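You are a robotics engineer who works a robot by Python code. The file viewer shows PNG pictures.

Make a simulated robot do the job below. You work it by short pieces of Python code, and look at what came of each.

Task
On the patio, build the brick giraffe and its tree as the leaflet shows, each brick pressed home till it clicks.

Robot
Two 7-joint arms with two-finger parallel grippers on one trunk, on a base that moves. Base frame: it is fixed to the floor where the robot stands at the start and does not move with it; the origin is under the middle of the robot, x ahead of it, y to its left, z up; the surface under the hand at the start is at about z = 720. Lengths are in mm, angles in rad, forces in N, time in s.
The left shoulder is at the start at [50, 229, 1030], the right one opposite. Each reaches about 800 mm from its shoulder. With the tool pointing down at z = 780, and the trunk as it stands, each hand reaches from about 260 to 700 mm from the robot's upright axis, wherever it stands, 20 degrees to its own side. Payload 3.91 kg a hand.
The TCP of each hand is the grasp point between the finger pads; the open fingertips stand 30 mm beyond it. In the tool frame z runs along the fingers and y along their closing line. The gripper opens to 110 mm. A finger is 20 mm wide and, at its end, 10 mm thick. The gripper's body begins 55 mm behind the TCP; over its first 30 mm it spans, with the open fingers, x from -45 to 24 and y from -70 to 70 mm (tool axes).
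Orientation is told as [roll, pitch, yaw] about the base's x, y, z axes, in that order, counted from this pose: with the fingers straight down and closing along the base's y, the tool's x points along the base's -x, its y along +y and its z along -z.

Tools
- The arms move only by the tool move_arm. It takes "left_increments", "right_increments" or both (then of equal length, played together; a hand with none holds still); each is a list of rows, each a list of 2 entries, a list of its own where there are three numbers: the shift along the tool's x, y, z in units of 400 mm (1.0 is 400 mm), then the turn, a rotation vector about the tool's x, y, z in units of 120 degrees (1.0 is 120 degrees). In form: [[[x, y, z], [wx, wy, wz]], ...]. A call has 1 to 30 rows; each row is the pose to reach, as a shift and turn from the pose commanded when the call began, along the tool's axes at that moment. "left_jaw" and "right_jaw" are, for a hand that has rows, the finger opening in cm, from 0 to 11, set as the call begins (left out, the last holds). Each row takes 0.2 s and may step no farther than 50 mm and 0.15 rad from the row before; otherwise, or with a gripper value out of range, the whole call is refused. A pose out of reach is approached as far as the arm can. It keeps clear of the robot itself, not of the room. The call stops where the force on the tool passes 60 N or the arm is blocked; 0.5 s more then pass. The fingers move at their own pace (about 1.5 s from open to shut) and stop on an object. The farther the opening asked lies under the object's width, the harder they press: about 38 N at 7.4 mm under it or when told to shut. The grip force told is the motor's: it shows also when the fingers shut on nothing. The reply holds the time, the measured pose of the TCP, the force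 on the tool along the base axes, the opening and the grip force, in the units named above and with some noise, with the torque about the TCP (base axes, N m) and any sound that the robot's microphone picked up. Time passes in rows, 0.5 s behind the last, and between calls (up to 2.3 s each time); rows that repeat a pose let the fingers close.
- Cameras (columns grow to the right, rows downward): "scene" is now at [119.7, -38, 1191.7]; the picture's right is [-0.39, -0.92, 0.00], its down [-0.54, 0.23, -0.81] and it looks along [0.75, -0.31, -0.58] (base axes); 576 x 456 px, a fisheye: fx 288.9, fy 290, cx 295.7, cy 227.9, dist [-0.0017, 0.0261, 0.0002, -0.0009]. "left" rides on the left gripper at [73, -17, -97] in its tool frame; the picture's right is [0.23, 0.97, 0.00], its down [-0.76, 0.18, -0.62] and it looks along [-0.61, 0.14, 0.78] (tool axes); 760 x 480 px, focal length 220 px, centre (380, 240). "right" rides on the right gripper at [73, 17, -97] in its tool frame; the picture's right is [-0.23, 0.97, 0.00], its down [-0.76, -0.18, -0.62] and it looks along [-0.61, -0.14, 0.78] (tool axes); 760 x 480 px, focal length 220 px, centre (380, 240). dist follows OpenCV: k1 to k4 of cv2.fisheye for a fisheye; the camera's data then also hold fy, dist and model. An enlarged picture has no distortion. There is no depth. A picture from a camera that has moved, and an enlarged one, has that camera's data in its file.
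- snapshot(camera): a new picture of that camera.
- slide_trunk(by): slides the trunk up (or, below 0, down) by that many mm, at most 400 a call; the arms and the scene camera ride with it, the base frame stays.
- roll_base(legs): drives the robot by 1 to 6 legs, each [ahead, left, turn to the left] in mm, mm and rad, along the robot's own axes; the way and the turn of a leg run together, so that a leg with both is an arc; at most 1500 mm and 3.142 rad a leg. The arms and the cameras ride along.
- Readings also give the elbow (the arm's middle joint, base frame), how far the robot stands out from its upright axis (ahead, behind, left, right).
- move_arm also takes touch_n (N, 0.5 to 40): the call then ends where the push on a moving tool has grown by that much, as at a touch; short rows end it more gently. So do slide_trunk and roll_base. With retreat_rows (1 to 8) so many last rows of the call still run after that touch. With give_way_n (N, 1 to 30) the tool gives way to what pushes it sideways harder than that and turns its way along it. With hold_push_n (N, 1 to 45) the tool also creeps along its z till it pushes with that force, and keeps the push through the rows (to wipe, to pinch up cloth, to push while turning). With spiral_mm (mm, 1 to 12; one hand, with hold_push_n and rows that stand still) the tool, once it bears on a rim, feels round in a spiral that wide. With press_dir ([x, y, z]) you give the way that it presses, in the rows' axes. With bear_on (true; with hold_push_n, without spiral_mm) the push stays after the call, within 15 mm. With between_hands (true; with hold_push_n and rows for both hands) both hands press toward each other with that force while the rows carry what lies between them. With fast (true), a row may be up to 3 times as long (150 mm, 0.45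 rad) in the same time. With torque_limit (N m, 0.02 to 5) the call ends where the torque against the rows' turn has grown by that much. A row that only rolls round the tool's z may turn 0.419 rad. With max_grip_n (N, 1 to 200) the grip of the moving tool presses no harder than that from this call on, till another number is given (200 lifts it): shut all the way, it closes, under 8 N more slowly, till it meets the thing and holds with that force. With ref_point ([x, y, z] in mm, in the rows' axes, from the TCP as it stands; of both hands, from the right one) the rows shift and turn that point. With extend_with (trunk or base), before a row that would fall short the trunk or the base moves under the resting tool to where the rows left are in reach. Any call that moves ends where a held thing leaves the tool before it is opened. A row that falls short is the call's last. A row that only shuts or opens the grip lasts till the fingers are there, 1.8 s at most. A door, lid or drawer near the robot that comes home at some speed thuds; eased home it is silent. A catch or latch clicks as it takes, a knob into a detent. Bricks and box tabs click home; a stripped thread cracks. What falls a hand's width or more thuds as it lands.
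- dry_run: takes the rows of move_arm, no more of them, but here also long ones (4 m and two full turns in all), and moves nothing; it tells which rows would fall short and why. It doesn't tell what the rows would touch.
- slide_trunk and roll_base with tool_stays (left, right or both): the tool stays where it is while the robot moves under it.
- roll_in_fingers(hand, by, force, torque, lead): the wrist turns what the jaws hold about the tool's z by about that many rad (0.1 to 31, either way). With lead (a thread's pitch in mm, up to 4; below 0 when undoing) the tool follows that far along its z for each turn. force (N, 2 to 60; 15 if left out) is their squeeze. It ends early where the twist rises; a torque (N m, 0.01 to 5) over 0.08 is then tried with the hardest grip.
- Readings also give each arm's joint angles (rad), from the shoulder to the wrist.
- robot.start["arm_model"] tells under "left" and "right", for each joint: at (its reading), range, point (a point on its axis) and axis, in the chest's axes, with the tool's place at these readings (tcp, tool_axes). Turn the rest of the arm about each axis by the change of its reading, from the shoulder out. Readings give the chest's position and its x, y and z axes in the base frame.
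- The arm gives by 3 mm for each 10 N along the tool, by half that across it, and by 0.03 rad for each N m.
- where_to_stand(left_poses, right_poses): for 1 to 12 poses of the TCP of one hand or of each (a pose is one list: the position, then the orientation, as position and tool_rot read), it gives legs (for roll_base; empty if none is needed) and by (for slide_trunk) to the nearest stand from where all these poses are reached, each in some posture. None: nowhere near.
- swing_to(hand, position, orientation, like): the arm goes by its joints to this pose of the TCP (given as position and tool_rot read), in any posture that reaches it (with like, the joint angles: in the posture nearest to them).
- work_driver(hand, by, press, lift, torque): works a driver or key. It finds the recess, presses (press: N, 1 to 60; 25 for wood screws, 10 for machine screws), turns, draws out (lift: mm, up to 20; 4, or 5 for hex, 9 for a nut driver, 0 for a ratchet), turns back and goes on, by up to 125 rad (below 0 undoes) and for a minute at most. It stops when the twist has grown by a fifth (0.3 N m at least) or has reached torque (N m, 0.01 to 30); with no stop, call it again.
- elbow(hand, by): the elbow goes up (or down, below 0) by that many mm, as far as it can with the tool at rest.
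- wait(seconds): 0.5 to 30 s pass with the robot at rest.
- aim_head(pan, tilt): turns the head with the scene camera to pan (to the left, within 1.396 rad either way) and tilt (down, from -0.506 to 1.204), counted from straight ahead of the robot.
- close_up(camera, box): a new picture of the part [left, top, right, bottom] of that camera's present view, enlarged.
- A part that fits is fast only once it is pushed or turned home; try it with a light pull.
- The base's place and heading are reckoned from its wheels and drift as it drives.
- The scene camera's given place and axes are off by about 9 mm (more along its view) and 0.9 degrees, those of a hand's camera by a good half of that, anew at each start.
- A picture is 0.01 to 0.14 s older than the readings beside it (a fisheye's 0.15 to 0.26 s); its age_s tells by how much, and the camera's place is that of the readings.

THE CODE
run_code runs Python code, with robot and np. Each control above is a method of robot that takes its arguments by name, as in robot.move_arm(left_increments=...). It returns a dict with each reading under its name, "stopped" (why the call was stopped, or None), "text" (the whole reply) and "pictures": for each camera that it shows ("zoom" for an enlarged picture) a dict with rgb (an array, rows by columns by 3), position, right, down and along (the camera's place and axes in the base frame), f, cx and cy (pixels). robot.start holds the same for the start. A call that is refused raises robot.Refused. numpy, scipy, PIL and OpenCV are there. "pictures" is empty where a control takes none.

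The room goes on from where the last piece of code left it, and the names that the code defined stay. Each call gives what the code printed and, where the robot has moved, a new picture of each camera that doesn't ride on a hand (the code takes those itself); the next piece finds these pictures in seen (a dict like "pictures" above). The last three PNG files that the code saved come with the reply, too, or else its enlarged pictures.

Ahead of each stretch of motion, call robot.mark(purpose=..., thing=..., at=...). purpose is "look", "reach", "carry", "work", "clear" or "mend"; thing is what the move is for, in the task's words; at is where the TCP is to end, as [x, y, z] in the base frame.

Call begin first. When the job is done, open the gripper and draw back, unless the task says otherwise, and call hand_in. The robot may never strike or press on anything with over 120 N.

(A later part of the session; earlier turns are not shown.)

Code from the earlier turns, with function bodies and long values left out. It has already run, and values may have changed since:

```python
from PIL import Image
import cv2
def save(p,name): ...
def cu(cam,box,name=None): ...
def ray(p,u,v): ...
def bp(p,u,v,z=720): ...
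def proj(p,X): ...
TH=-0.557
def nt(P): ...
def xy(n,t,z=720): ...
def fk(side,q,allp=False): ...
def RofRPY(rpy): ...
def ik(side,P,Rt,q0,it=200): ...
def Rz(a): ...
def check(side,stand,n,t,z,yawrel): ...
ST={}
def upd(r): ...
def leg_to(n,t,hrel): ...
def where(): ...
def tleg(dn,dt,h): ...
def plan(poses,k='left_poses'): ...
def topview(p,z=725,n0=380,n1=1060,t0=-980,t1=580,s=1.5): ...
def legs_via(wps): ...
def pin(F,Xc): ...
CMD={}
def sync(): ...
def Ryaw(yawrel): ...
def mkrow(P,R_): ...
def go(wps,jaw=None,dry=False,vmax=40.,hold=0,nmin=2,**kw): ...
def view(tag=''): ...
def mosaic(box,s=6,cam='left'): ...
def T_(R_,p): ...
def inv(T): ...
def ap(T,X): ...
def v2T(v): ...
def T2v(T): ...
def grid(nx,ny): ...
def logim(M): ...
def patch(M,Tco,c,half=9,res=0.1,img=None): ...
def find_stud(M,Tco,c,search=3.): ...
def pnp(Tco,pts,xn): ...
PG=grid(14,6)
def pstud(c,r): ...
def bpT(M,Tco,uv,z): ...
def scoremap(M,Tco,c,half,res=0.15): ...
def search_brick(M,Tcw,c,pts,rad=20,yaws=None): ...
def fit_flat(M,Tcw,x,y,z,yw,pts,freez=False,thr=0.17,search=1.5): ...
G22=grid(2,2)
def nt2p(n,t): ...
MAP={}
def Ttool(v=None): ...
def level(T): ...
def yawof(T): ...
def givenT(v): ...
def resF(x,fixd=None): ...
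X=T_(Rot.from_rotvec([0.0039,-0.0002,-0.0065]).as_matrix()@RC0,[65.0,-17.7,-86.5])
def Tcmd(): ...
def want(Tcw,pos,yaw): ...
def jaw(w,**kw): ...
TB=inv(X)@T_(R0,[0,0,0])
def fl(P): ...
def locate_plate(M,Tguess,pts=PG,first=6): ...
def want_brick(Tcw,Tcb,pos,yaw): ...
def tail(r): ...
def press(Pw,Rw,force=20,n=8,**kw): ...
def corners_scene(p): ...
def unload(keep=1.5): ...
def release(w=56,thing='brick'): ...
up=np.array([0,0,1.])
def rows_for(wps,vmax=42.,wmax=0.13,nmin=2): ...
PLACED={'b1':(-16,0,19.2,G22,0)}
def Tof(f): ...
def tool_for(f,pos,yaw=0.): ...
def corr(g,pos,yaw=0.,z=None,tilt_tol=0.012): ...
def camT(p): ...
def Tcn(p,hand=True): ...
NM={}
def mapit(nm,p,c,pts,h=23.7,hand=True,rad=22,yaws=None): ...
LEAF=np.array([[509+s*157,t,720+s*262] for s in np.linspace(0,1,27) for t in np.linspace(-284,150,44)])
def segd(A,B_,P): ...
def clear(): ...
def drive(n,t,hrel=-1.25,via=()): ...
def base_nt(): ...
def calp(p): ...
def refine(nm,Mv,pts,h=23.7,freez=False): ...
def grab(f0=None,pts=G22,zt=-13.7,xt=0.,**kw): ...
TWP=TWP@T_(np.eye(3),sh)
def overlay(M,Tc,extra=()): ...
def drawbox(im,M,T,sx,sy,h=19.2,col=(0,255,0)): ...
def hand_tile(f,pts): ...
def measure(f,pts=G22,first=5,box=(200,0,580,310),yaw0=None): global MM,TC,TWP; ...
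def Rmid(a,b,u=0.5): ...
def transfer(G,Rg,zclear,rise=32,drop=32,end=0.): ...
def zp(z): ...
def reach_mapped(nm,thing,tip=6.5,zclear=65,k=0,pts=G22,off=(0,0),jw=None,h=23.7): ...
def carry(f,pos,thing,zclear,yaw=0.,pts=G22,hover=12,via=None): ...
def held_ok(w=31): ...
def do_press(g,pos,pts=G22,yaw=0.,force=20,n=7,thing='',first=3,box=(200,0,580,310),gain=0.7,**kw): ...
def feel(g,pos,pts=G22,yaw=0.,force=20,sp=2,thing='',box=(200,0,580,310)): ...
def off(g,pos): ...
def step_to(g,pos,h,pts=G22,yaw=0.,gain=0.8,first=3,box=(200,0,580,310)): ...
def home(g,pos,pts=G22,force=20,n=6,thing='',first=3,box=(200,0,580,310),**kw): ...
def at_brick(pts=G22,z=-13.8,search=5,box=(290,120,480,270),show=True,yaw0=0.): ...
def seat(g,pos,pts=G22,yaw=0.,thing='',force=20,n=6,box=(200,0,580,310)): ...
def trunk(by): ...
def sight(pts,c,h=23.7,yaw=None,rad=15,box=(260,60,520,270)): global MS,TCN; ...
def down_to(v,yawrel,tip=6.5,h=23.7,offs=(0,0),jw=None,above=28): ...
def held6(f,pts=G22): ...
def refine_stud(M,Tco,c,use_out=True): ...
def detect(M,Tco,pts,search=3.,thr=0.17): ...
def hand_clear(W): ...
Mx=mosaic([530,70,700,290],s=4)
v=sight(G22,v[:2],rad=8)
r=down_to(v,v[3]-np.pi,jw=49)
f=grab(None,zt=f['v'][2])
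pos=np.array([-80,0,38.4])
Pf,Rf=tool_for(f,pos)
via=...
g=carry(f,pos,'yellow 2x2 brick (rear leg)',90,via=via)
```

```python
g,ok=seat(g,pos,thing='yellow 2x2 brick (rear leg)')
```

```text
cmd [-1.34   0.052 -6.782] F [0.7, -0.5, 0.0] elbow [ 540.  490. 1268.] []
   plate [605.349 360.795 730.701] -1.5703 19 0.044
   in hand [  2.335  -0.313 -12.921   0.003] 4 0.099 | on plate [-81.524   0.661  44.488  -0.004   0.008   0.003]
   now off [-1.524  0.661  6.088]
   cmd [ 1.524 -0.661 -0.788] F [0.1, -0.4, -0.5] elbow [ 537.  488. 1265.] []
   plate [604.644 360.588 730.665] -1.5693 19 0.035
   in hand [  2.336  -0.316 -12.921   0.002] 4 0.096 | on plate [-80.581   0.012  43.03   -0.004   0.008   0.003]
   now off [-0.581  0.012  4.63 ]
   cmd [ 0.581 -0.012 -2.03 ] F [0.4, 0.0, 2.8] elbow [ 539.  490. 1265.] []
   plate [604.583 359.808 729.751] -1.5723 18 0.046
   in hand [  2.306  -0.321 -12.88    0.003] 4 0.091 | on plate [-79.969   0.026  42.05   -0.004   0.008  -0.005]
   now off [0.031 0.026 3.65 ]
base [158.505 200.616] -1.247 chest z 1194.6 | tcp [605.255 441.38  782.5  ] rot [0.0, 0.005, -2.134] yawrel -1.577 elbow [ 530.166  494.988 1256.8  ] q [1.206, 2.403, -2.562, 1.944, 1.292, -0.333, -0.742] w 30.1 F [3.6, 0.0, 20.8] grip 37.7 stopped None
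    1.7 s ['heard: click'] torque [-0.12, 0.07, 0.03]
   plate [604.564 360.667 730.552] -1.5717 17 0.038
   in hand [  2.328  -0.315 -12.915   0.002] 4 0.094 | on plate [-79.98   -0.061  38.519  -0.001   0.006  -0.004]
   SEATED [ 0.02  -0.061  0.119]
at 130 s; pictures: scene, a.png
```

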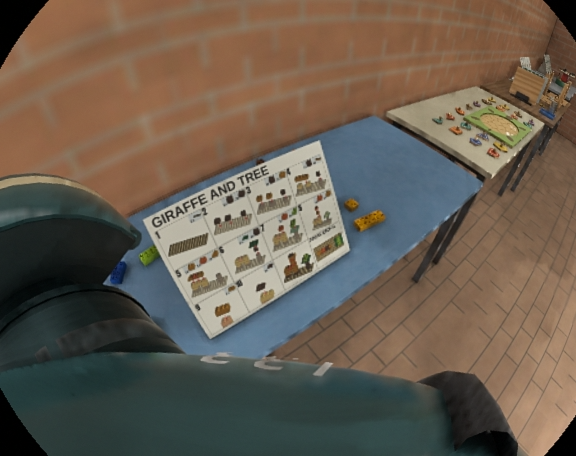

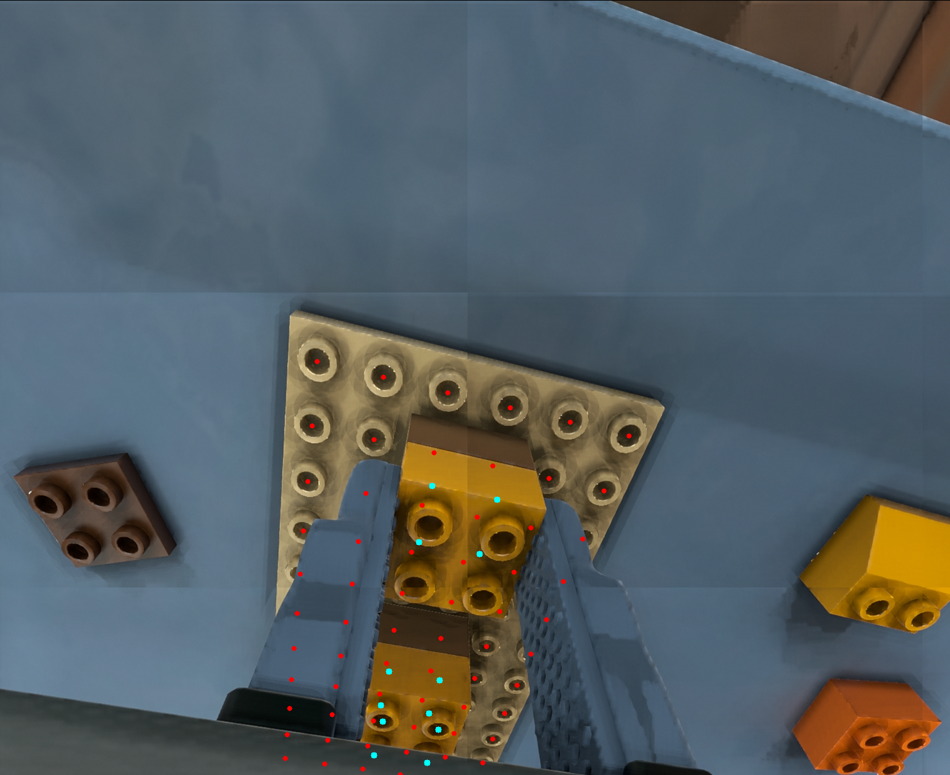

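```python
PLACED['y2']=(-80,0,38.4,G22,0)
release(54,'yellow 2x2 brick (rear leg)')
c=np.array([895,-45.]); yg=0.51-np.pi/2
robot.mark(purpose='reach',thing='round brown brick',at=fl(xy(c[0],c[1],755.5)))
W=[(CMD['P']+34*up,CMD['R'],26),(xy(740,340,855),Ryaw(-1.35)),(xy(885,195,865),Ryaw(yg))]
hand_clear(W); r=go(W); clear()
assert not r['stopped'] and ST['left_elbow'][2]>1150
r=drive(160,200-235)
v=sight(G22,c,rad=25)
```

```text
unloaded F [0.9, 0.5, 3.7] []
base [158.42  200.563] -1.247 chest z 1191.3 | tcp [604.653 442.537 781.   ] rot [-0.002, 0.005, -2.136] yawrel -1.579 elbow [ 513.209  503.866 1249.7  ] q [1.244, 2.457, -2.543, 1.951, 1.29, -0.396, -0.787] w 54.5 F [0.5, 0.1, 0.6] grip 0.0 stopped None
    []
   hand to leaflet 108, to wall 75 13 rows: every row is in reach
base [158.4 200.6] -1.247 chest z 1193.2 | tcp [887.5 194.4 864.6] rot [-0.004, 0.0, -1.612] yawrel -1.055 elbow [ 675.1  343.5 1210.8] q [0.899, 1.726, -1.545, 1.262, 1.902, -1.005, -0.367] w 54.5 F [-0.8, 0.8, -0.8] grip 0.1 stopped None
   err [ 1.8 -1.8 -0.4] []
   axis to leaflet: upper 284 fore 219 hand 227 body 177 cam 197 shoulder [ 392.  227. 1193.]
base [156.5 -37.7] -1.253 chest z 1192.4 | tcp [887.4 -45.  864.3] rot [-0.001, -0.001, -1.617] yawrel -1.06 elbow [ 676.8  103.7 1210. ] q [0.899, 1.728, -1.546, 1.265, 1.901, -1.002, -0.367] w 54.5 F [0.2, 0.9, 0.3] grip 0.2 stopped None
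   []
   axis to leaflet: upper 228 fore 190 hand 220 body 176 cam 167 shoulder [ 391.  -13. 1192.]
   seen [896.474 -47.759 743.401   0.501] 4 0.019 0.41 table 719.7
at 136 s; pictures: scene, L.png
```

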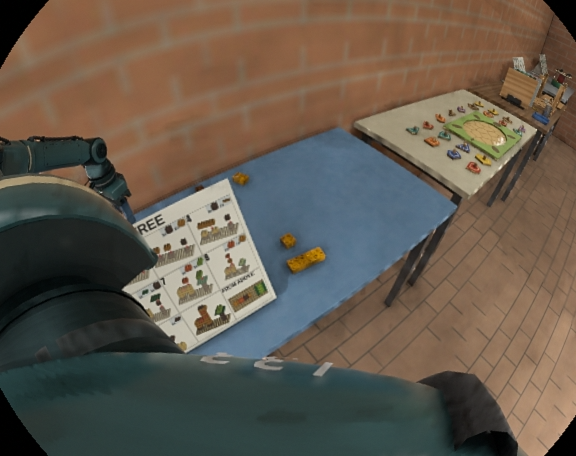

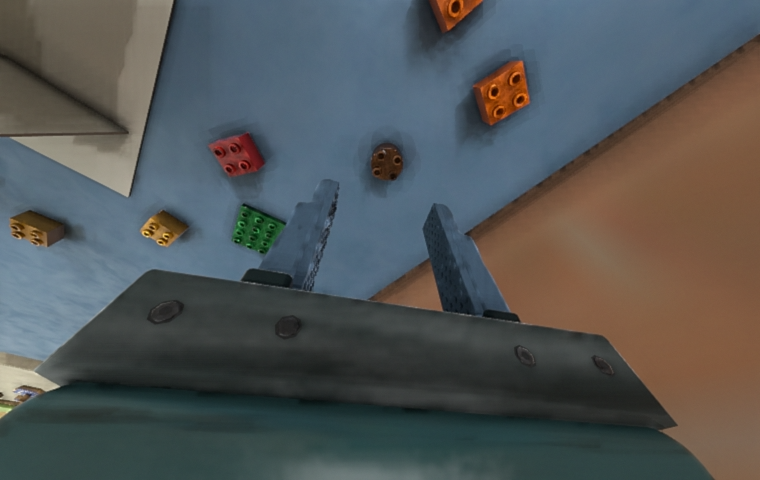

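```python
r=down_to(v,v[3]-np.pi/2); assert r is not None and not r['stopped']
f=at_brick(z=-12.8); assert np.abs(f['v'][:2]).max()<4.5
f=grab(f if abs(f['v'][0])>2 else None,zt=f['v'][2]); held_ok()
pos=np.array([80,0,57.6]); Pf,Rf=tool_for(f,pos)
robot.mark(purpose='carry',thing='round brown brick (trunk, third)',at=fl(Pf))
r=go([(CMD['P']+34*up,CMD['R'],26),(xy(850,-25,880),Ryaw(-1.4))]); clear()
r=drive(157,200)
def relocate(marks=(('lime',grid(4,2)),('blue',grid(4,2))),box=(300,0,520,200)):
    """take out the base's drift by loose bricks or by the plate in view"""
    global TWP
    Vv=view('back'); save(Vv['full'],'L.png'); Mv=mosaic(box,s=4); Tg=inv(givenT(Vv)@X)@TWP; out=[]
    for nm,pts in marks:
        m=MAP[nm]; x,y,yw,sc=search_brick(Mv,Tg,[m[0],m[1],12.8],pts,20,m[3]+np.arange(-0.06,0.061,0.01)); print('  ',nm,'shift',round(x-m[0],1),round(y-m[1],1),round(yw-m[3],3),round(float(sc),2)); out.append((sc,x-m[0],y-m[1]))
    return out
o=relocate()
```

```text
base [156.4 -38.2] -1.253 chest z 1192.4 | tcp [893.1 -48.6 756.5] rot [-0.006, 0.002, -1.626] yawrel -1.069 elbow [ 691.6   47.6 1145.9] q [0.74, 1.445, -1.677, 0.937, 2.164, -0.799, -0.567] w 54.5 F [0.2, 0.3, 0.5] grip 0.1 stopped None
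   err [-3.   1.4  0.7] []
   axis to leaflet: upper 168 fore 136 hand 232 body 230 cam 212 shoulder [ 391.  -13. 1192.]
   in hand [  1.553   0.242 -13.307   0.002] 4 0.042 0.41
base [156.427 -38.177] -1.253 chest z 1192.4 | tcp [894.712 -47.615 757.3  ] rot [-0.006, 0.0, -1.626] yawrel -1.069 elbow [ 690.192   43.194 1149.6  ] q [0.74, 1.443, -1.676, 0.935, 2.164, -0.799, -0.567] w 30.1 F [-0.2, -1.1, 0.0] grip 37.7 stopped None
    []
   in hand [  1.132  -0.322 -13.402   0.   ] 4 0.057 0.41
base [156.5 -38.3] -1.253 chest z 1193.2 | tcp [852.1 -26.8 882.4] rot [-0.004, 0.0, -1.956] yawrel -1.399 elbow [ 658.   135.5 1237.5] q [0.894, 1.873, -1.555, 1.48, 1.868, -0.972, -0.632] w 30.1 F [-0.2, 0.0, -0.3] grip 37.8 stopped None
   err [ 0.8 -2.6  2.4] []
   axis to leaflet: upper 255 fore 191 hand 185 body 131 cam 154 shoulder [ 389.  -14. 1193.]
base [158.7 203.8] -1.259 chest z 1192.0 | tcp [853.2 211.6 884. ] rot [-0.003, 0.0, -1.959] yawrel -1.402 elbow [ 659.4  372.6 1239.3] q [0.894, 1.873, -1.555, 1.48, 1.868, -0.97, -0.63] w 30.1 F [-0.1, 0.9, 0.6] grip 37.7 stopped None
   []
   axis to leaflet: upper 309 fore 215 hand 198 body 141 cam 207 shoulder [ 392.  226. 1192.]
   lime shift -1.7 0.6 0.0 0.36
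   blue shift -2.0 0.2 0.0 0.37
at 142 s; pictures: scene, a.png, L.png
```

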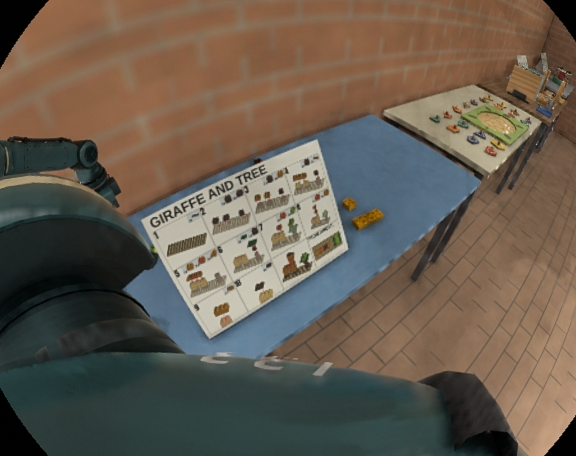

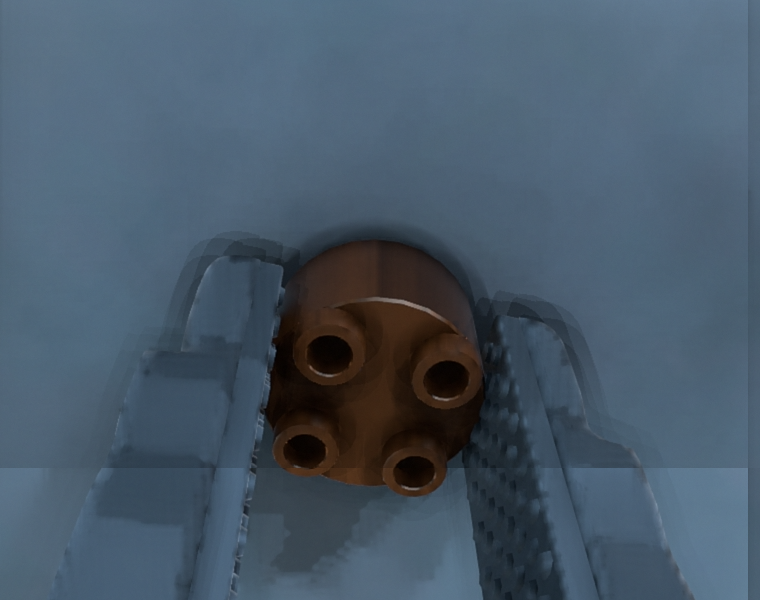

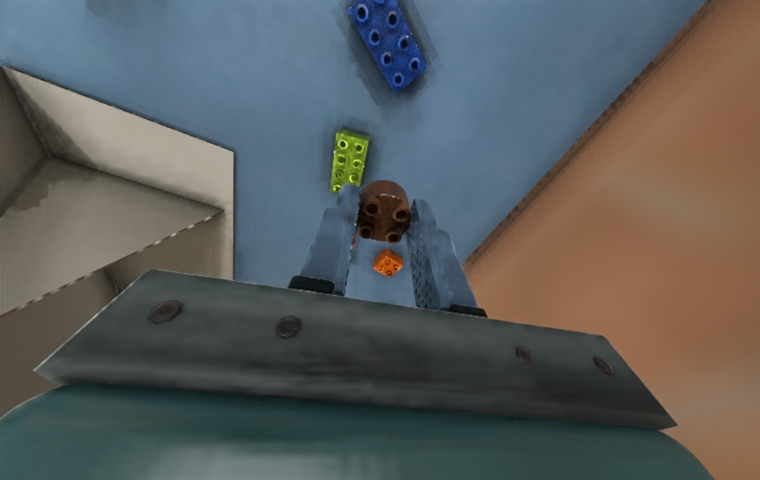

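```python
via=[(xy(725,272,865),Rmid(CMD['R'],Rf,0.7))]
hand_clear(via+[(Pf+42*up,Rf),(Pf+12*up,Rf,22)])
g=carry(f,pos,'round brown brick (trunk, third)',90,via=via)
assert np.abs(off(g,pos)[:2]).max()<6 and off(g,pos)[2]>6
g,ok=seat(g,pos,thing='round brown brick (trunk, third)')
```

```text
hand to leaflet 69, to wall 131 10 rows: every row is in reach
base [158.7 204.4] -1.259 chest z 1191.1 | tcp [603.8 282.7 812.6] rot [0.001, 0.001, -2.127] yawrel -1.57 elbow [ 615.   423.5 1268.6] q [0.916, 2.096, -2.149, 2.293, 0.826, -0.541, 0.208] w 30.1 F [-0.4, -0.7, -0.6] grip 37.4 stopped None
   err [-0.4  1.3 -1. ] []
   axis to leaflet: upper 339 fore 148 hand 133 body 133 cam 215 shoulder [ 392.  227. 1191.]
   plate [603.046 361.005 730.886] -1.5681 36 0.05
   in hand [  1.127  -0.282 -13.613   0.   ] 4 0.032 | on plate [78.965 -0.974 69.151  0.     0.003 -0.002]
   cmd [ 1.035  0.974 -5.551] F [-0.2, 0.5, -0.4] elbow [ 623.  426. 1264.] []
   plate [604.084 361.919 729.828] -1.5692 35 0.052
   in hand [  1.087  -0.292 -13.549   0.   ] 4 0.029 | on plate [78.984  0.736 63.961  0.     0.005 -0.001]
   now off [-1.016  0.736  6.361]
   cmd [ 1.016 -0.736 -3.761] F [-0.5, 0.4, 6.4] elbow [ 622.  423. 1260.] []
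   plate [604.219 360.39  729.297] -1.5703 33 0.045
   in hand [  1.114  -0.292 -13.587   0.   ] 4 0.042 | on plate [80.206 -0.042 60.705  0.002  0.004 -0.001]
   now off [ 0.206 -0.042  3.105]
base [158.733 204.411] -1.259 chest z 1190.7 | tcp [603.062 282.978 802.2  ] rot [0.002, 0.001, -2.127] yawrel -1.57 elbow [ 623.592  420.639 1258.4  ] q [0.948, 2.054, -2.192, 2.26, 0.784, -0.534, 0.253] w 30.1 F [3.3, 0.1, 19.9] grip 38.0 stopped None
    1.4 s ['heard: click'] torque [0.07, 0.05, 0.0]
   plate [603.169 361.248 730.766] -1.5696 30 0.039
   in hand [  1.085  -0.284 -13.54   -0.   ] 4 0.038 | on plate [80.197 -0.076 57.631  0.002  0.004 -0.002]
   SEATED [ 0.197 -0.076  0.031]
at 147 s; pictures: scene, a.png
```

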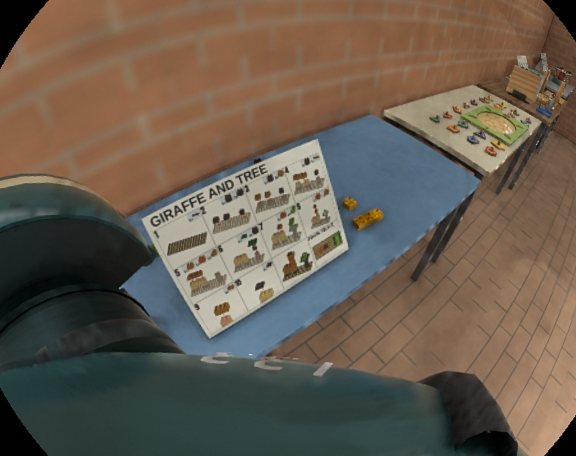

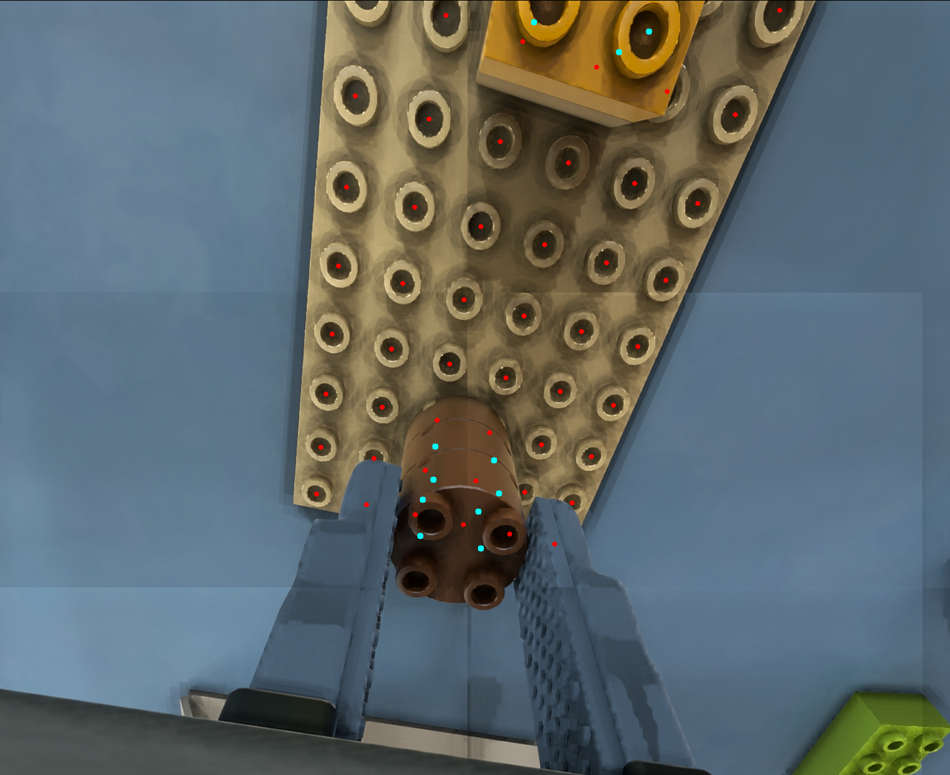

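```python
PLACED['r3']=(80,0,57.6,G22,0)
release(54,'round brown brick (trunk, third)')
LEAF[:,1]-=4
c=np.array([550,-395.])
robot.mark(purpose='reach',thing='yellow 2x6 brick',at=fl(xy(c[0],c[1],755.5)))
W=[(CMD['P']+34*up,CMD['R'],26),(xy(630,315,940),Ryaw(-1.0)),(xy(635,320,1045),Ryaw(-0.14))]
hand_clear(W)
for sh_t in (-330,-400,-480):
  for z in (1045,900,756):
    print(sh_t,z,check('left',(158,sh_t-25,-1.25,1191),550 if z<1000 else 635,-395,z,-0.14))
```

```text
unloaded F [0.0, 0.9, 0.7] []
base [158.733 204.411] -1.259 chest z 1191.2 | tcp [604.766 281.565 802.6  ] rot [0.001, 0.001, -2.129] yawrel -1.572 elbow [ 625.2    418.813 1258.2  ] q [0.939, 2.056, -2.185, 2.26, 0.792, -0.531, 0.246] w 54.1 F [0.1, 0.8, 0.4] grip 0.1 stopped None
    []
   hand to leaflet 91, to wall 329 14 rows: left hand would fall short: row 8, 9, 10, 11, 12, 13, 14 (row 8: joint 2 at its end (1 is at the shoulder); short by 14.0 mm and 0.087 rad; another posture of the arm reaches the last pose; with extend_with the robot looks for a place from which the rows are in reach)
-330 1045 (array([ 1.001,  2.276, -1.077,  2.408,  1.844, -1.334,  1.3  ]), np.float64(0.0), np.float64(0.0), array([ 577.694, -107.12 , 1300.182]))
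-330 900 (array([ 0.463,  2.01 , -1.279,  2.493,  1.062, -0.858,  1.98 ]), np.float64(52.9), np.float64(0.122), array([ 650.669, -195.56 , 1295.897]))
-330 756 (array([-0.031,  1.543, -1.106,  2.251,  0.617, -0.812,  2.213]), np.float64(0.0), np.float64(0.0), array([ 687.3  , -240.405, 1164.313]))
-400 1045 (array([ 1.187,  2.523, -1.271,  2.438,  1.826, -1.38 ,  1.047]), np.float64(0.0), np.float64(0.0), array([ 506.451, -128.204, 1286.986]))
-400 900 (array([ 0.504,  2.25 , -1.622,  2.493,  0.883, -0.618,  1.864]), np.float64(76.1), np.float64(0.164), array([ 604.419, -237.27 , 1347.381]))
-400 756 (array([ 0.018,  1.658, -1.415,  2.277,  0.294, -0.639,  2.456]), np.float64(0.0), np.float64(0.0), array([ 686.773, -305.153, 1198.255]))
-480 1045 (array([ 1.755,  2.546, -1.387,  2.4  ,  1.652, -1.871,  0.794]), np.float64(42.6), np.float64(0.166), array([ 495.34 , -190.502, 1149.658]))
-480 900 (array([ 0.488,  2.404, -1.96 ,  2.493,  0.652, -0.351,  1.768]), np.float64(45.2), np.float64(0.093), array([ 567.649, -307.279, 1379.242]))
-480 756 (array([ 0.098,  1.713, -1.775,  2.232, -0.209, -0.528,  2.833]), np.float64(0.0), np.float64(0.0), array([ 682.953, -376.512, 1215.061]))
at 149 s; pictures: scene
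```

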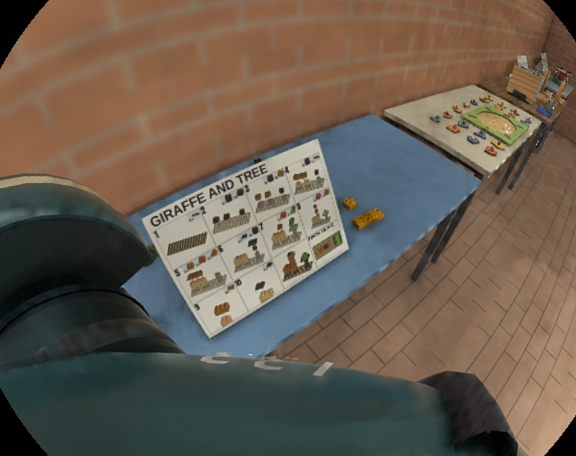

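```python
W=[(CMD['P']+34*up,CMD['R'],26),(xy(680,285,930),Ryaw(-1.1)),(xy(735,200,1050),Ryaw(-0.14))]
hand_clear(W)
t=robot.dry_run(left_increments=rows_for(W)[0])['text']
if t=='every row is in reach':
    r=go([W[0]]+W[1:]); clear()
    assert not r['stopped'] and ST['left_position'][2]>1043 and ST['left_elbow'][2]>1130
    r=drive(92,-365)
    Vv=view('y26 high'); save(Vv['full'],'L.png')
```

```text
hand to leaflet 57, to wall 254 14 rows: every row is in reach
base [158.7 204.4] -1.259 chest z 1192.4 | tcp [ 736.   198.6 1048.8] rot [-0.001, 0.0, -0.693] yawrel -0.136 elbow [ 565.9  403.1 1381.3] q [0.576, 2.416, -1.089, 2.059, 2.107, -1.038, 0.799] w 54.1 F [-0.1, -0.7, -0.1] grip 0.1 stopped None
   err [ 0.1 -1.7 -1.2] []
   axis to leaflet: upper 355 fore 271 hand 110 body 150 cam 173 shoulder [ 391.  226. 1192.]
base [  88.7 -365.9] -1.256 chest z 1191.6 | tcp [ 667.7 -367.3 1047.6] rot [0.0, -0.001, -0.69] yawrel -0.133 elbow [ 499.1 -167.8 1380. ] q [0.576, 2.416, -1.093, 2.061, 2.105, -1.037, 0.796] w 54.1 F [-0.4, -0.2, 0.2] grip 0.0 stopped None
   []
   axis to leaflet: upper 393 fore 267 hand 102 body 137 cam 204 shoulder [ 325. -342. 1192.]
at 155 s; pictures: scene, L.png
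```

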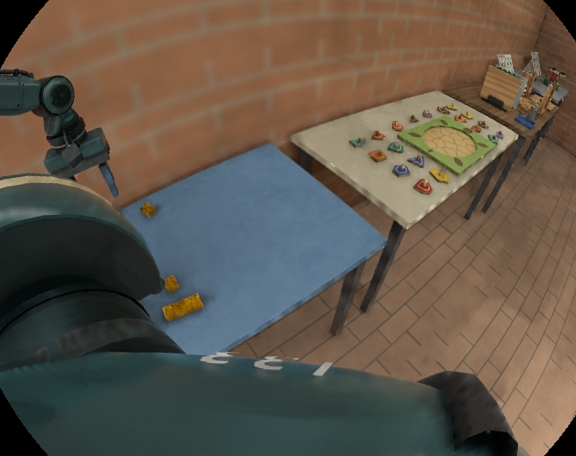

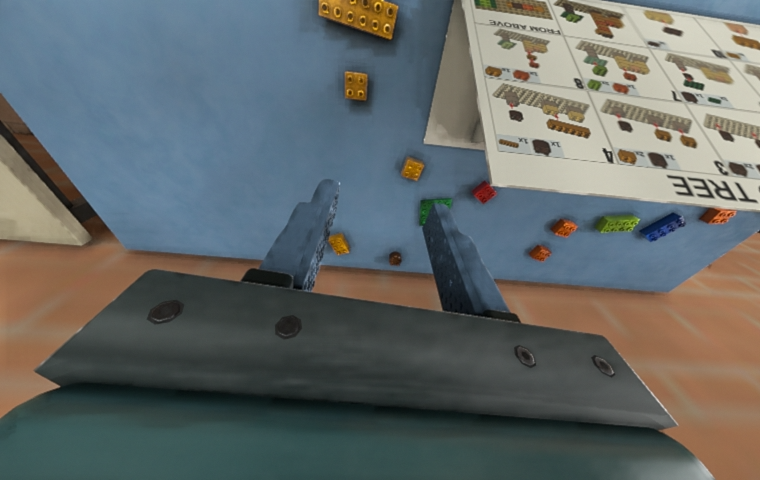

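```python
G62=grid(6,2)
Mv=mosaic([300,0,510,200],s=5); pc=calp(Vv['full'])
mapit('y26',Mv,(550,-395),G62,yaws=1.43+np.arange(-0.1,0.1,0.01)); mapit('y_d',Mv,(628,-392),G22); mapit('y_c',Mv,(749,-294),G22)
print(nt(bp(pc,424,143,722)),nt(bp(pc,491,184,981)),nt(bp(pc,457,0,722)))
save(Mv,'a.png')
```

```text
y26 553.3 -409.4 yaw 1.43 score 0.33
y_d 632.6 -409.4 yaw 0.01 score 0.4
y_c 749.4 -300.6 yaw -0.21 score 0.39
[ 704.  -287.5  722. ] [ 664.1 -286.2  981. ] [ 528.9 -284.7  722. ]
at 155 s; pictures: a.png
```

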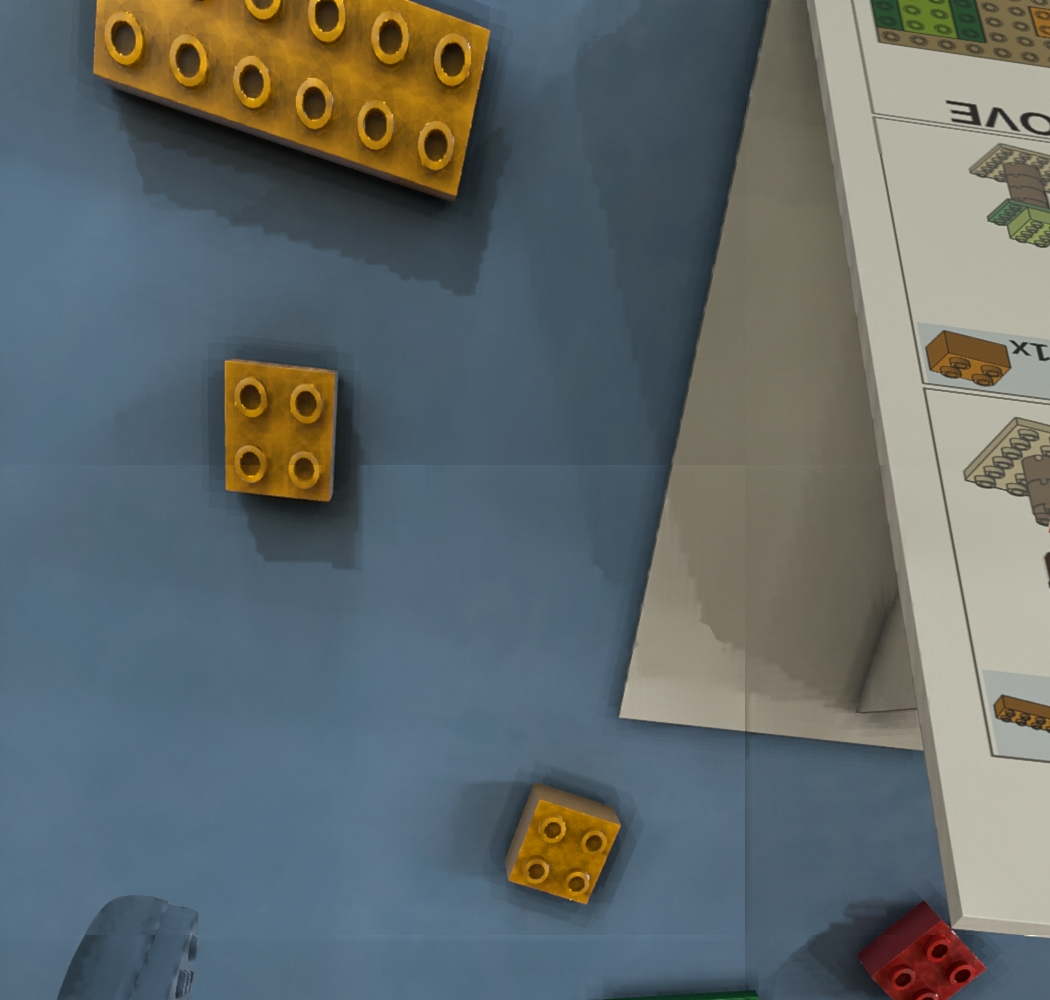

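```python
c=np.array(NM['y26'][:2]); yg=NM['y26'][2]-np.pi/2
W=[(xy(635,-412,1020),Ryaw(yg)),(xy(575,-412,880),Ryaw(yg)),(xy(c[0],c[1],795),Ryaw(yg))]
hand_clear(W)
t=robot.dry_run(left_increments=rows_for(W)[0])['text']
if t=='every row is in reach':
    r=go(W,jaw=110); clear()
    v=sight(G62,c,yaw=NM['y26'][2],rad=7)
```

```text
hand to leaflet 58, to wall 333 9 rows: every row is in reach
base [  88.7 -366.3] -1.256 chest z 1192.8 | tcp [ 555.6 -409.5  796.1] rot [0.002, -0.001, -0.695] yawrel -0.138 elbow [ 617.  -248.1 1234.7] q [0.127, 1.758, -1.171, 2.183, 0.972, -0.646, 1.904] w 109.8 F [0.4, -0.2, 0.6] grip 0.2 stopped None
   err [ 2.  -1.3  1.1] []
   axis to leaflet: upper 255 fore 140 hand 120 body 68 cam 177 shoulder [ 325. -342. 1193.]
   seen [ 552.038 -410.66   743.777    1.429] 12 0.036 0.4 table 720.1
at 157 s; pictures: scene, L.png
```

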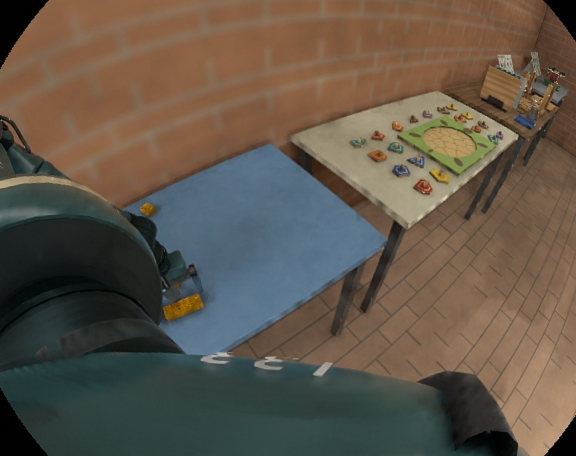

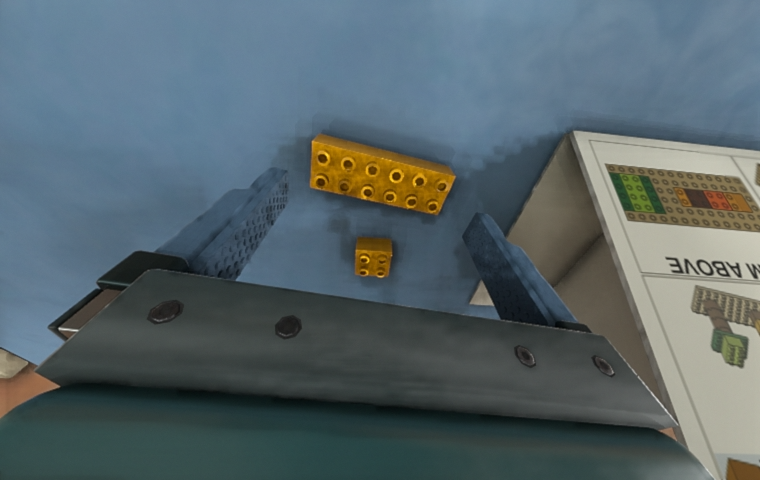

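```python
G26=grid(2,6); BX=(270,120,500,270)
r=down_to(v,v[3]-np.pi/2,tip=5.5); assert r is not None and not r['stopped']
f=at_brick(G26,z=-11.8,box=BX); assert abs(f['v'][1])<6
f=grab(f if abs(f['v'][0])>1.5 else None,G26,zt=f['v'][2],box=BX); held_ok(95)
```

```text
base [  88.7 -366.3] -1.256 chest z 1192.8 | tcp [ 551.1 -411.5  755.1] rot [0.002, -0.001, -0.695] yawrel -0.138 elbow [ 620.6 -253.1 1192.6] q [0.108, 1.618, -1.189, 2.082, 0.878, -0.66, 1.943] w 109.8 F [0.0, 0.2, -0.3] grip 0.1 stopped None
   err [ 0.  -0.7  0.3] []
   axis to leaflet: upper 212 fore 121 hand 123 body 65 cam 167 shoulder [ 325. -342. 1193.]
   in hand [  0.442   1.301 -11.701  -0.002] 12 0.054 0.41
base [  88.73  -366.255] -1.256 chest z 1192.8 | tcp [ 551.199 -411.398  755.   ] rot [0.002, -0.001, -0.695] yawrel -0.138 elbow [ 620.596 -253.082 1192.6  ] q [0.108, 1.618, -1.189, 2.084, 0.876, -0.66, 1.944] w 94.4 F [0.2, -0.8, -0.1] grip 37.8 stopped None
    []
   in hand [  0.634  -0.197 -11.54    0.002] 12 0.041 0.41
at 159 s; pictures: scene, a.png
```

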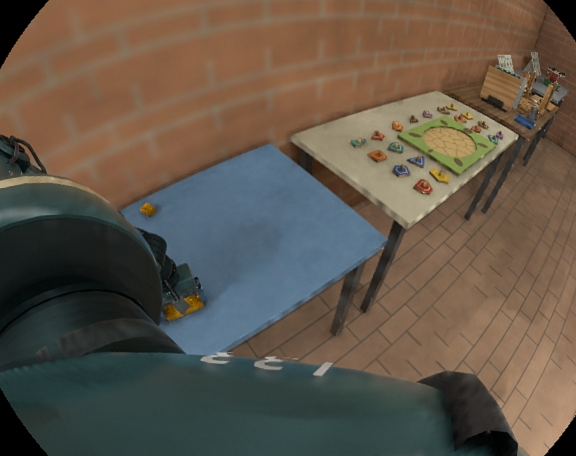

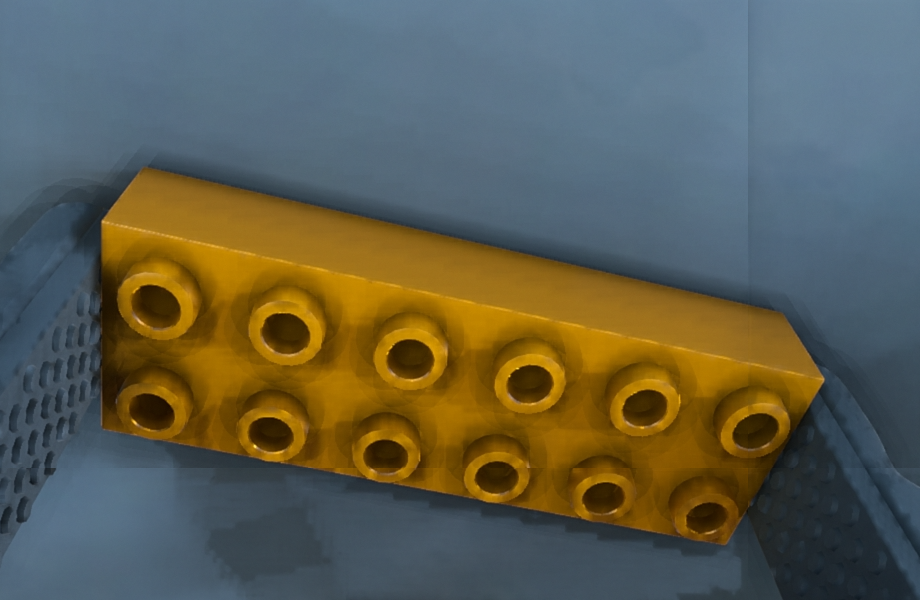

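```python
pos=np.array([-48,0,57.6]); YW=np.pi/2
Pf,Rf=tool_for(f,pos,YW)
robot.mark(purpose='carry',thing='yellow 2x6 brick (body)',at=fl(Pf))
W=[(CMD['P']+45*up,CMD['R'],28),(xy(590,-410,920),CMD['R']),(xy(668,-385,1056),Ryaw(-0.05))]
hand_clear(W); r=go(W); clear()
assert not r['stopped'] and ST['left_position'][2]>1050 and ST['left_elbow'][2]>1130
r=drive(156,204)
o=relocate(box=(330,60,600,260))
```

```text
hand to leaflet 58, to wall 327 10 rows: every row is in reach
base [  88.7 -366.3] -1.256 chest z 1192.9 | tcp [ 666.5 -384.3 1059.3] rot [-0.002, -0.002, -0.611] yawrel -0.054 elbow [ 501.4 -170.4 1384.4] q [0.565, 2.4, -1.025, 2.058, 2.11, -1.073, 0.923] w 94.4 F [0.2, -0.7, 0.0] grip 37.9 stopped None
   err [-0.9  1.3  3.3] []
   axis to leaflet: upper 393 fore 282 hand 122 body 152 cam 224 shoulder [ 325. -342. 1193.]
base [169.2 205.5] -1.256 chest z 1192.4 | tcp [ 745.2  182.9 1057.7] rot [-0.003, -0.004, -0.615] yawrel -0.058 elbow [ 580.3  395.2 1381.8] q [0.565, 2.402, -1.025, 2.059, 2.11, -1.072, 0.923] w 94.4 F [1.0, 0.5, -0.8] grip 37.8 stopped None
   []
   axis to leaflet: upper 347 fore 279 hand 116 body 164 cam 177 shoulder [ 402.  227. 1192.]
   lime shift 10.5 1.9 0.0 0.4
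   blue shift 10.2 1.9 0.0 0.39
at 165 s; pictures: scene, L.png
```

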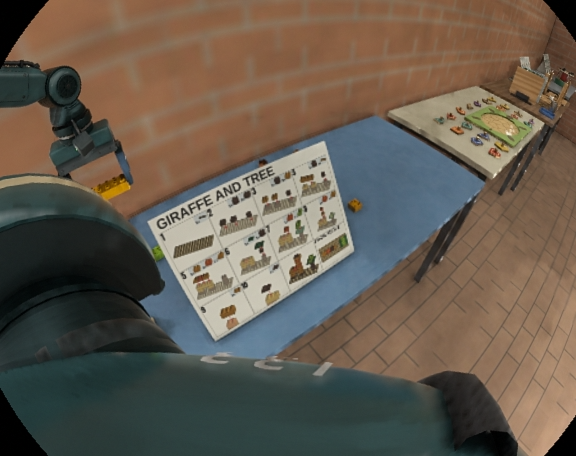

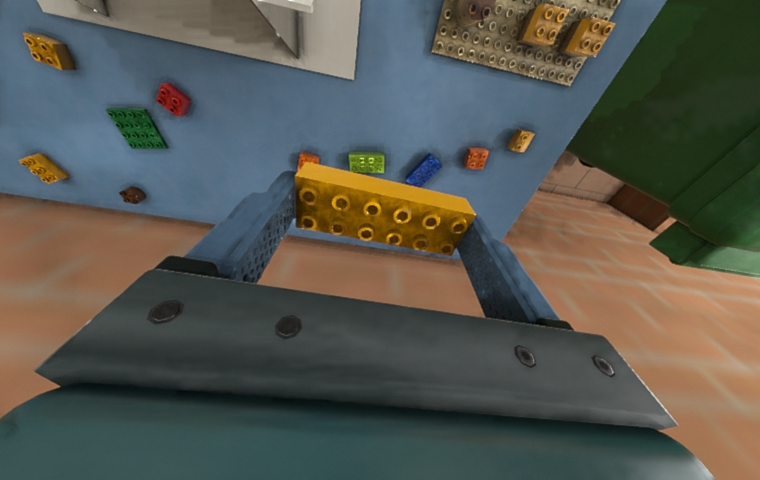

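```python
TWP=TWP@T_(np.eye(3),[12,1.5,0])
g=measure(None,box=(340,0,630,200),first=5)
for nm,pts in (('o1',G22),('slope',grid(1,2)),('lime',grid(4,2)),('blue',grid(4,2))):
    m=MAP[nm]; x,y,yw,sc=search_brick(MM,TC,[m[0],m[1],12.8],pts,8,m[3]+np.arange(-0.06,0.061,0.01)); print(nm,round(x-m[0],1),round(y-m[1],1),round(yw-m[3],3),round(float(sc),2))
    if sc>0.3: MAP[nm]=np.array([x,y,12.8,yw])
Pf,Rf=tool_for(f,pos,YW); print(nt(Pf))
via=[(xy(700,310,1010),Rf),(xy(625,390,900),Rf)]
hand_clear(via+[(Pf+42*up,Rf),(Pf+12*up,Rf,22)])
```

```text
plate [604.673 350.376 730.362] -1.5726 49 0.05
o1 -1.3 0.6 0.0 0.4
slope -1.5 0.6 -0.01 0.41
lime -0.9 1.1 0.0 0.4
blue -1.3 0.6 0.0 0.39
[604.125 398.576 799.502]
   hand to leaflet 122, to wall 255 11 rows: left hand would fall short: row 4, 5, 6, 7, 8, 9, 10, 11 (row 4: joint 2 at its end (1 is at the shoulder); short by 22.0 mm and 0.0 rad; another posture of the arm reaches the last pose; with extend_with the robot looks for a place from which the rows are in reach)
at 165 s; pictures: scene, a.png
```

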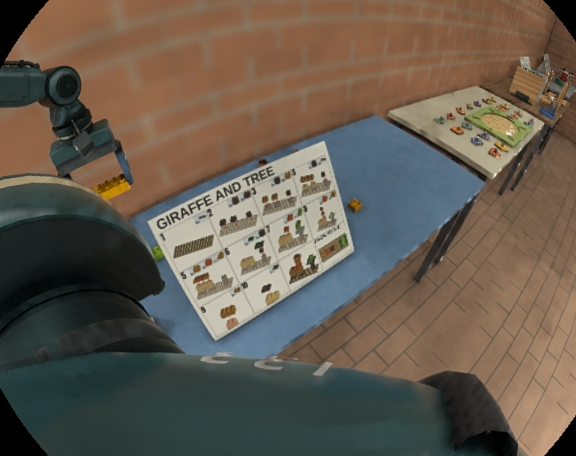

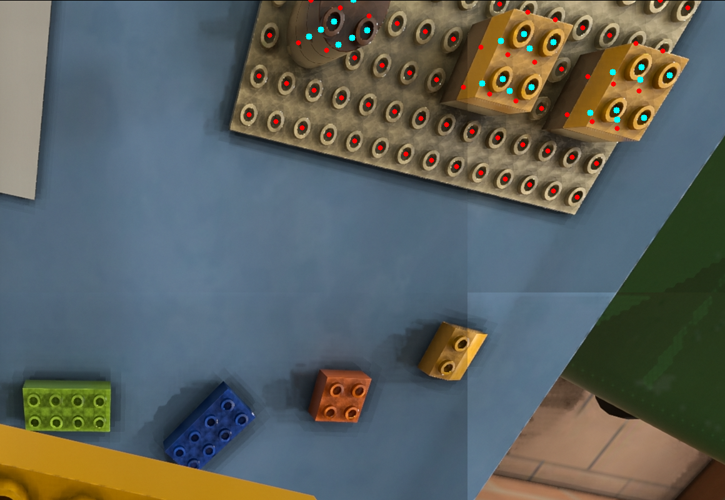

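```python
for via in ([(xy(760,280,975),Rf),(xy(715,340,865),Rf)],[(xy(775,275,950),Rf),(xy(730,320,850),Rf)]):
    hand_clear(via+[(Pf+xy(8,-4,38),Rf),(Pf+12*up,Rf,22)])
```

```text
hand to leaflet 103, to wall 232 12 rows: every row is in reach
   hand to leaflet 104, to wall 218 13 rows: every row is in reach
at 165 s; pictures: scene
```

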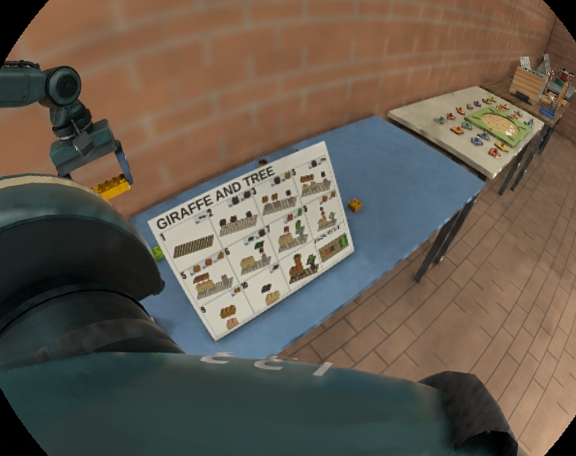

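```python
r=go([(xy(760,280,975),Rf),(xy(715,340,865),Rf),(Pf+xy(8,-4,38),Rf),(Pf+12*up,Rf,22)]); clear()
BXL=(170,40,600,310)
g=measure(f,G26,box=BXL); print(off(g,pos),corr(g,pos,YW)[3])
T6,_=held6(g,G26)
```

```text
base [169.3 205.8] -1.256 chest z 1192.8 | tcp [601.1 400.6 812.4] rot [0.004, -0.001, -0.562] yawrel -0.005 elbow [ 560.8  473.8 1293.1] q [1.009, 2.354, -2.449, 2.15, 0.956, -0.314, 1.295] w 94.4 F [0.4, 0.4, 0.0] grip 37.7 stopped None
   err [-1.5  3.3  0.9] []
   axis to leaflet: upper 347 fore 264 hand 256 body 194 cam 252 shoulder [ 402.  227. 1193.]
   plate [603.732 350.527 730.03 ] -1.5747 39 0.043
   in hand [  0.822  -0.188 -11.547   0.002] 12 0.094 | on plate [-50.414  -3.497  70.874   0.003   0.004   1.574]
[-2.414 -3.497 13.274] [ 0.     0.    -0.003]
   6dof [  0.8129  -0.1798 -11.5357  -0.0018  -0.0016   0.0011] 12 0.073
at 168 s; pictures: scene, a.png
```

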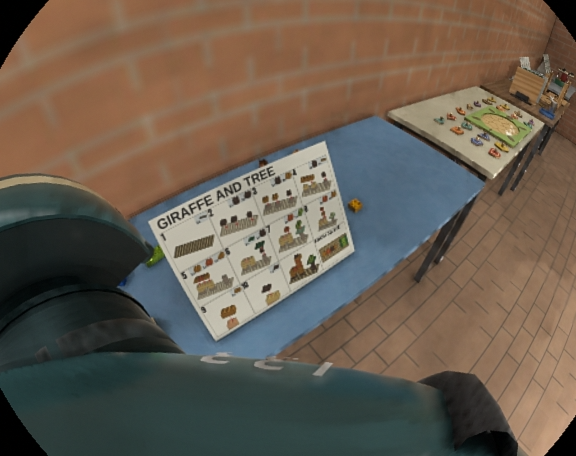

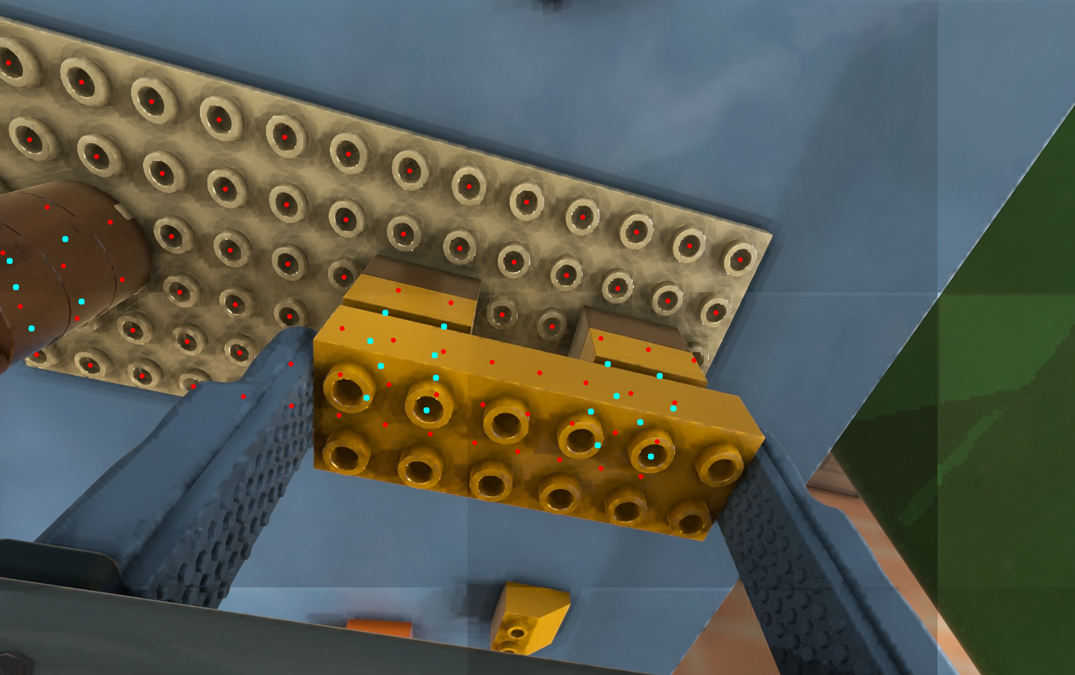

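```python
HGT={}
def boxof(T,pts,h=19.2):
    lo=np.r_[pts[:,:2].min(0)-8,-4.5-h]; hi=np.r_[pts[:,:2].max(0)+8,-0.3]; return inv(T),lo,hi
def visible(Tc,ref,boxes):
    o=inv(Tc)[:3,3]; vis=np.ones(len(ref),bool)
    for Ti,lo,hi in boxes:
        a=ap(Ti,o)[0]; b=ap(Ti,ref); d=b-a; d[np.abs(d)<1e-9]=1e-9
        t1=(lo-a)/d; t2=(hi-a)/d; tn=np.minimum(t1,t2).max(1); tf=np.maximum(t1,t2).min(1)
        vis&=~((tn<tf)&(tn<1)&(tf>0))
    return vis
def measure(f,pts=G22,first=5,box=(200,0,580,310),yaw0=None):
    global TWP,TC,MM
    Vv=view('m'); MM=mosaic(box,s=4); Tg=inv(givenT(Vv)@X)@TWP
    ref=np.vstack([PG]+[ap(T_(Rz(yw),[x,y,z]),p) for (x,y,z,p,yw) in PLACED.values()])
    boxes=[boxof(T_(Rz(yw),[x,y,z]),p,HGT.get(k,19.2)) for k,(x,y,z,p,yw) in PLACED.items()]
    g=None
    if f is not None:
        g=fit_flat(hand_tile(f,pts),TB,*f['v'],pts,True,search=2.5)
        Ti,lo,hi=boxof(inv(Tg)@Tof(g),pts,HELDH[0]); boxes.append((Ti,lo-[2,2,0],hi+[2,2,1]))
    ref=ref[visible(Tg,ref,boxes)]
    TC,n_,e_=locate_plate(MM,Tg,pts=ref,first=first)
    TWP=level(givenT(Vv)@X@TC)
    if g: g['Tb']=inv(TC)@Tof(g)
    np.set_printoptions(precision=3,suppress=True)
    print('   plate',nt(TWP[:3,3]),round(yawof(TWP)-TH,4),n_,round(e_,3))
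    if g: print('   in hand',g['v'],g['n'],round(g['err'],3),'| on plate',T2v(g['Tb']))
    im=MM['rgb'].copy()
    for p in pin(MM,ap(TC,ref)): cv2.circle(im,(int(p[0]),int(p[1])),4,(255,0,0),-1)
    Image.fromarray(im).resize((im.shape[1]*5//8,im.shape[0]*5//8)).save('a.png')
    return g
HELDH=[19.2]
g=measure(g,G26,box=BXL)
g,ok=seat(g,pos,G26,YW,thing='yellow 2x6 brick (body)',force=30,n=7,box=BXL)
```

```text
plate [603.731 350.526 730.031] -1.5747 39 0.044
   in hand [  0.822  -0.187 -11.55    0.002] 12 0.09 | on plate [-50.417  -3.496  70.871   0.003   0.004   1.574]
   cmd [ 2.417  3.496 -7.271] F [0.0, -0.3, -0.9] elbow [ 568.  474. 1285.] []
   plate [605.969 350.283 731.443] -1.5721 39 0.04
   in hand [  0.838  -0.188 -11.568   0.002] 12 0.084 | on plate [-47.358   1.889  63.877   0.002   0.005   1.572]
   now off [0.642 1.889 6.277]
   cmd [-0.642 -1.889 -0.977] F [1.5, 0.1, 0.3] elbow [ 562.  475. 1282.] []
   plate [604.136 351.215 730.471] -1.5752 38 0.038
   in hand [  0.819  -0.188 -11.542   0.002] 12 0.107 | on plate [-47.666   0.379  62.225   0.003   0.004   1.572]
   now off [0.334 0.379 4.625]
   cmd [-0.334 -0.379 -2.025] F [1.2, -0.9, 2.7] elbow [ 565.  477. 1281.] []
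   plate [604.622 350.246 729.654] -1.5725 38 0.031
   in hand [  0.824  -0.185 -11.546   0.002] 12 0.089 | on plate [-47.829   0.159  60.867   0.003   0.004   1.571]
   now off [0.171 0.159 3.267]
base [169.293 205.804] -1.256 chest z 1193.5 | tcp [604.085 399.184 799.5  ] rot [0.0, -0.006, -0.561] yawrel -0.004 elbow [ 566.163  474.642 1274.2  ] q [1.075, 2.328, -2.491, 2.11, 0.934, -0.326, 1.312] w 94.4 F [3.3, 0.7, 32.5] grip 37.6 stopped None
    1.7 s ['heard: click'] torque [-0.2, 0.21, -0.04]
   plate [604.433 351.541 730.939] -1.5718 38 0.035
   in hand [  0.825  -0.183 -11.547   0.002] 12 0.097 | on plate [-47.891   0.042  57.453   0.004  -0.001   1.571]
   SEATED [ 0.109  0.042 -0.147]
at 172 s; pictures: scene, a.png
```

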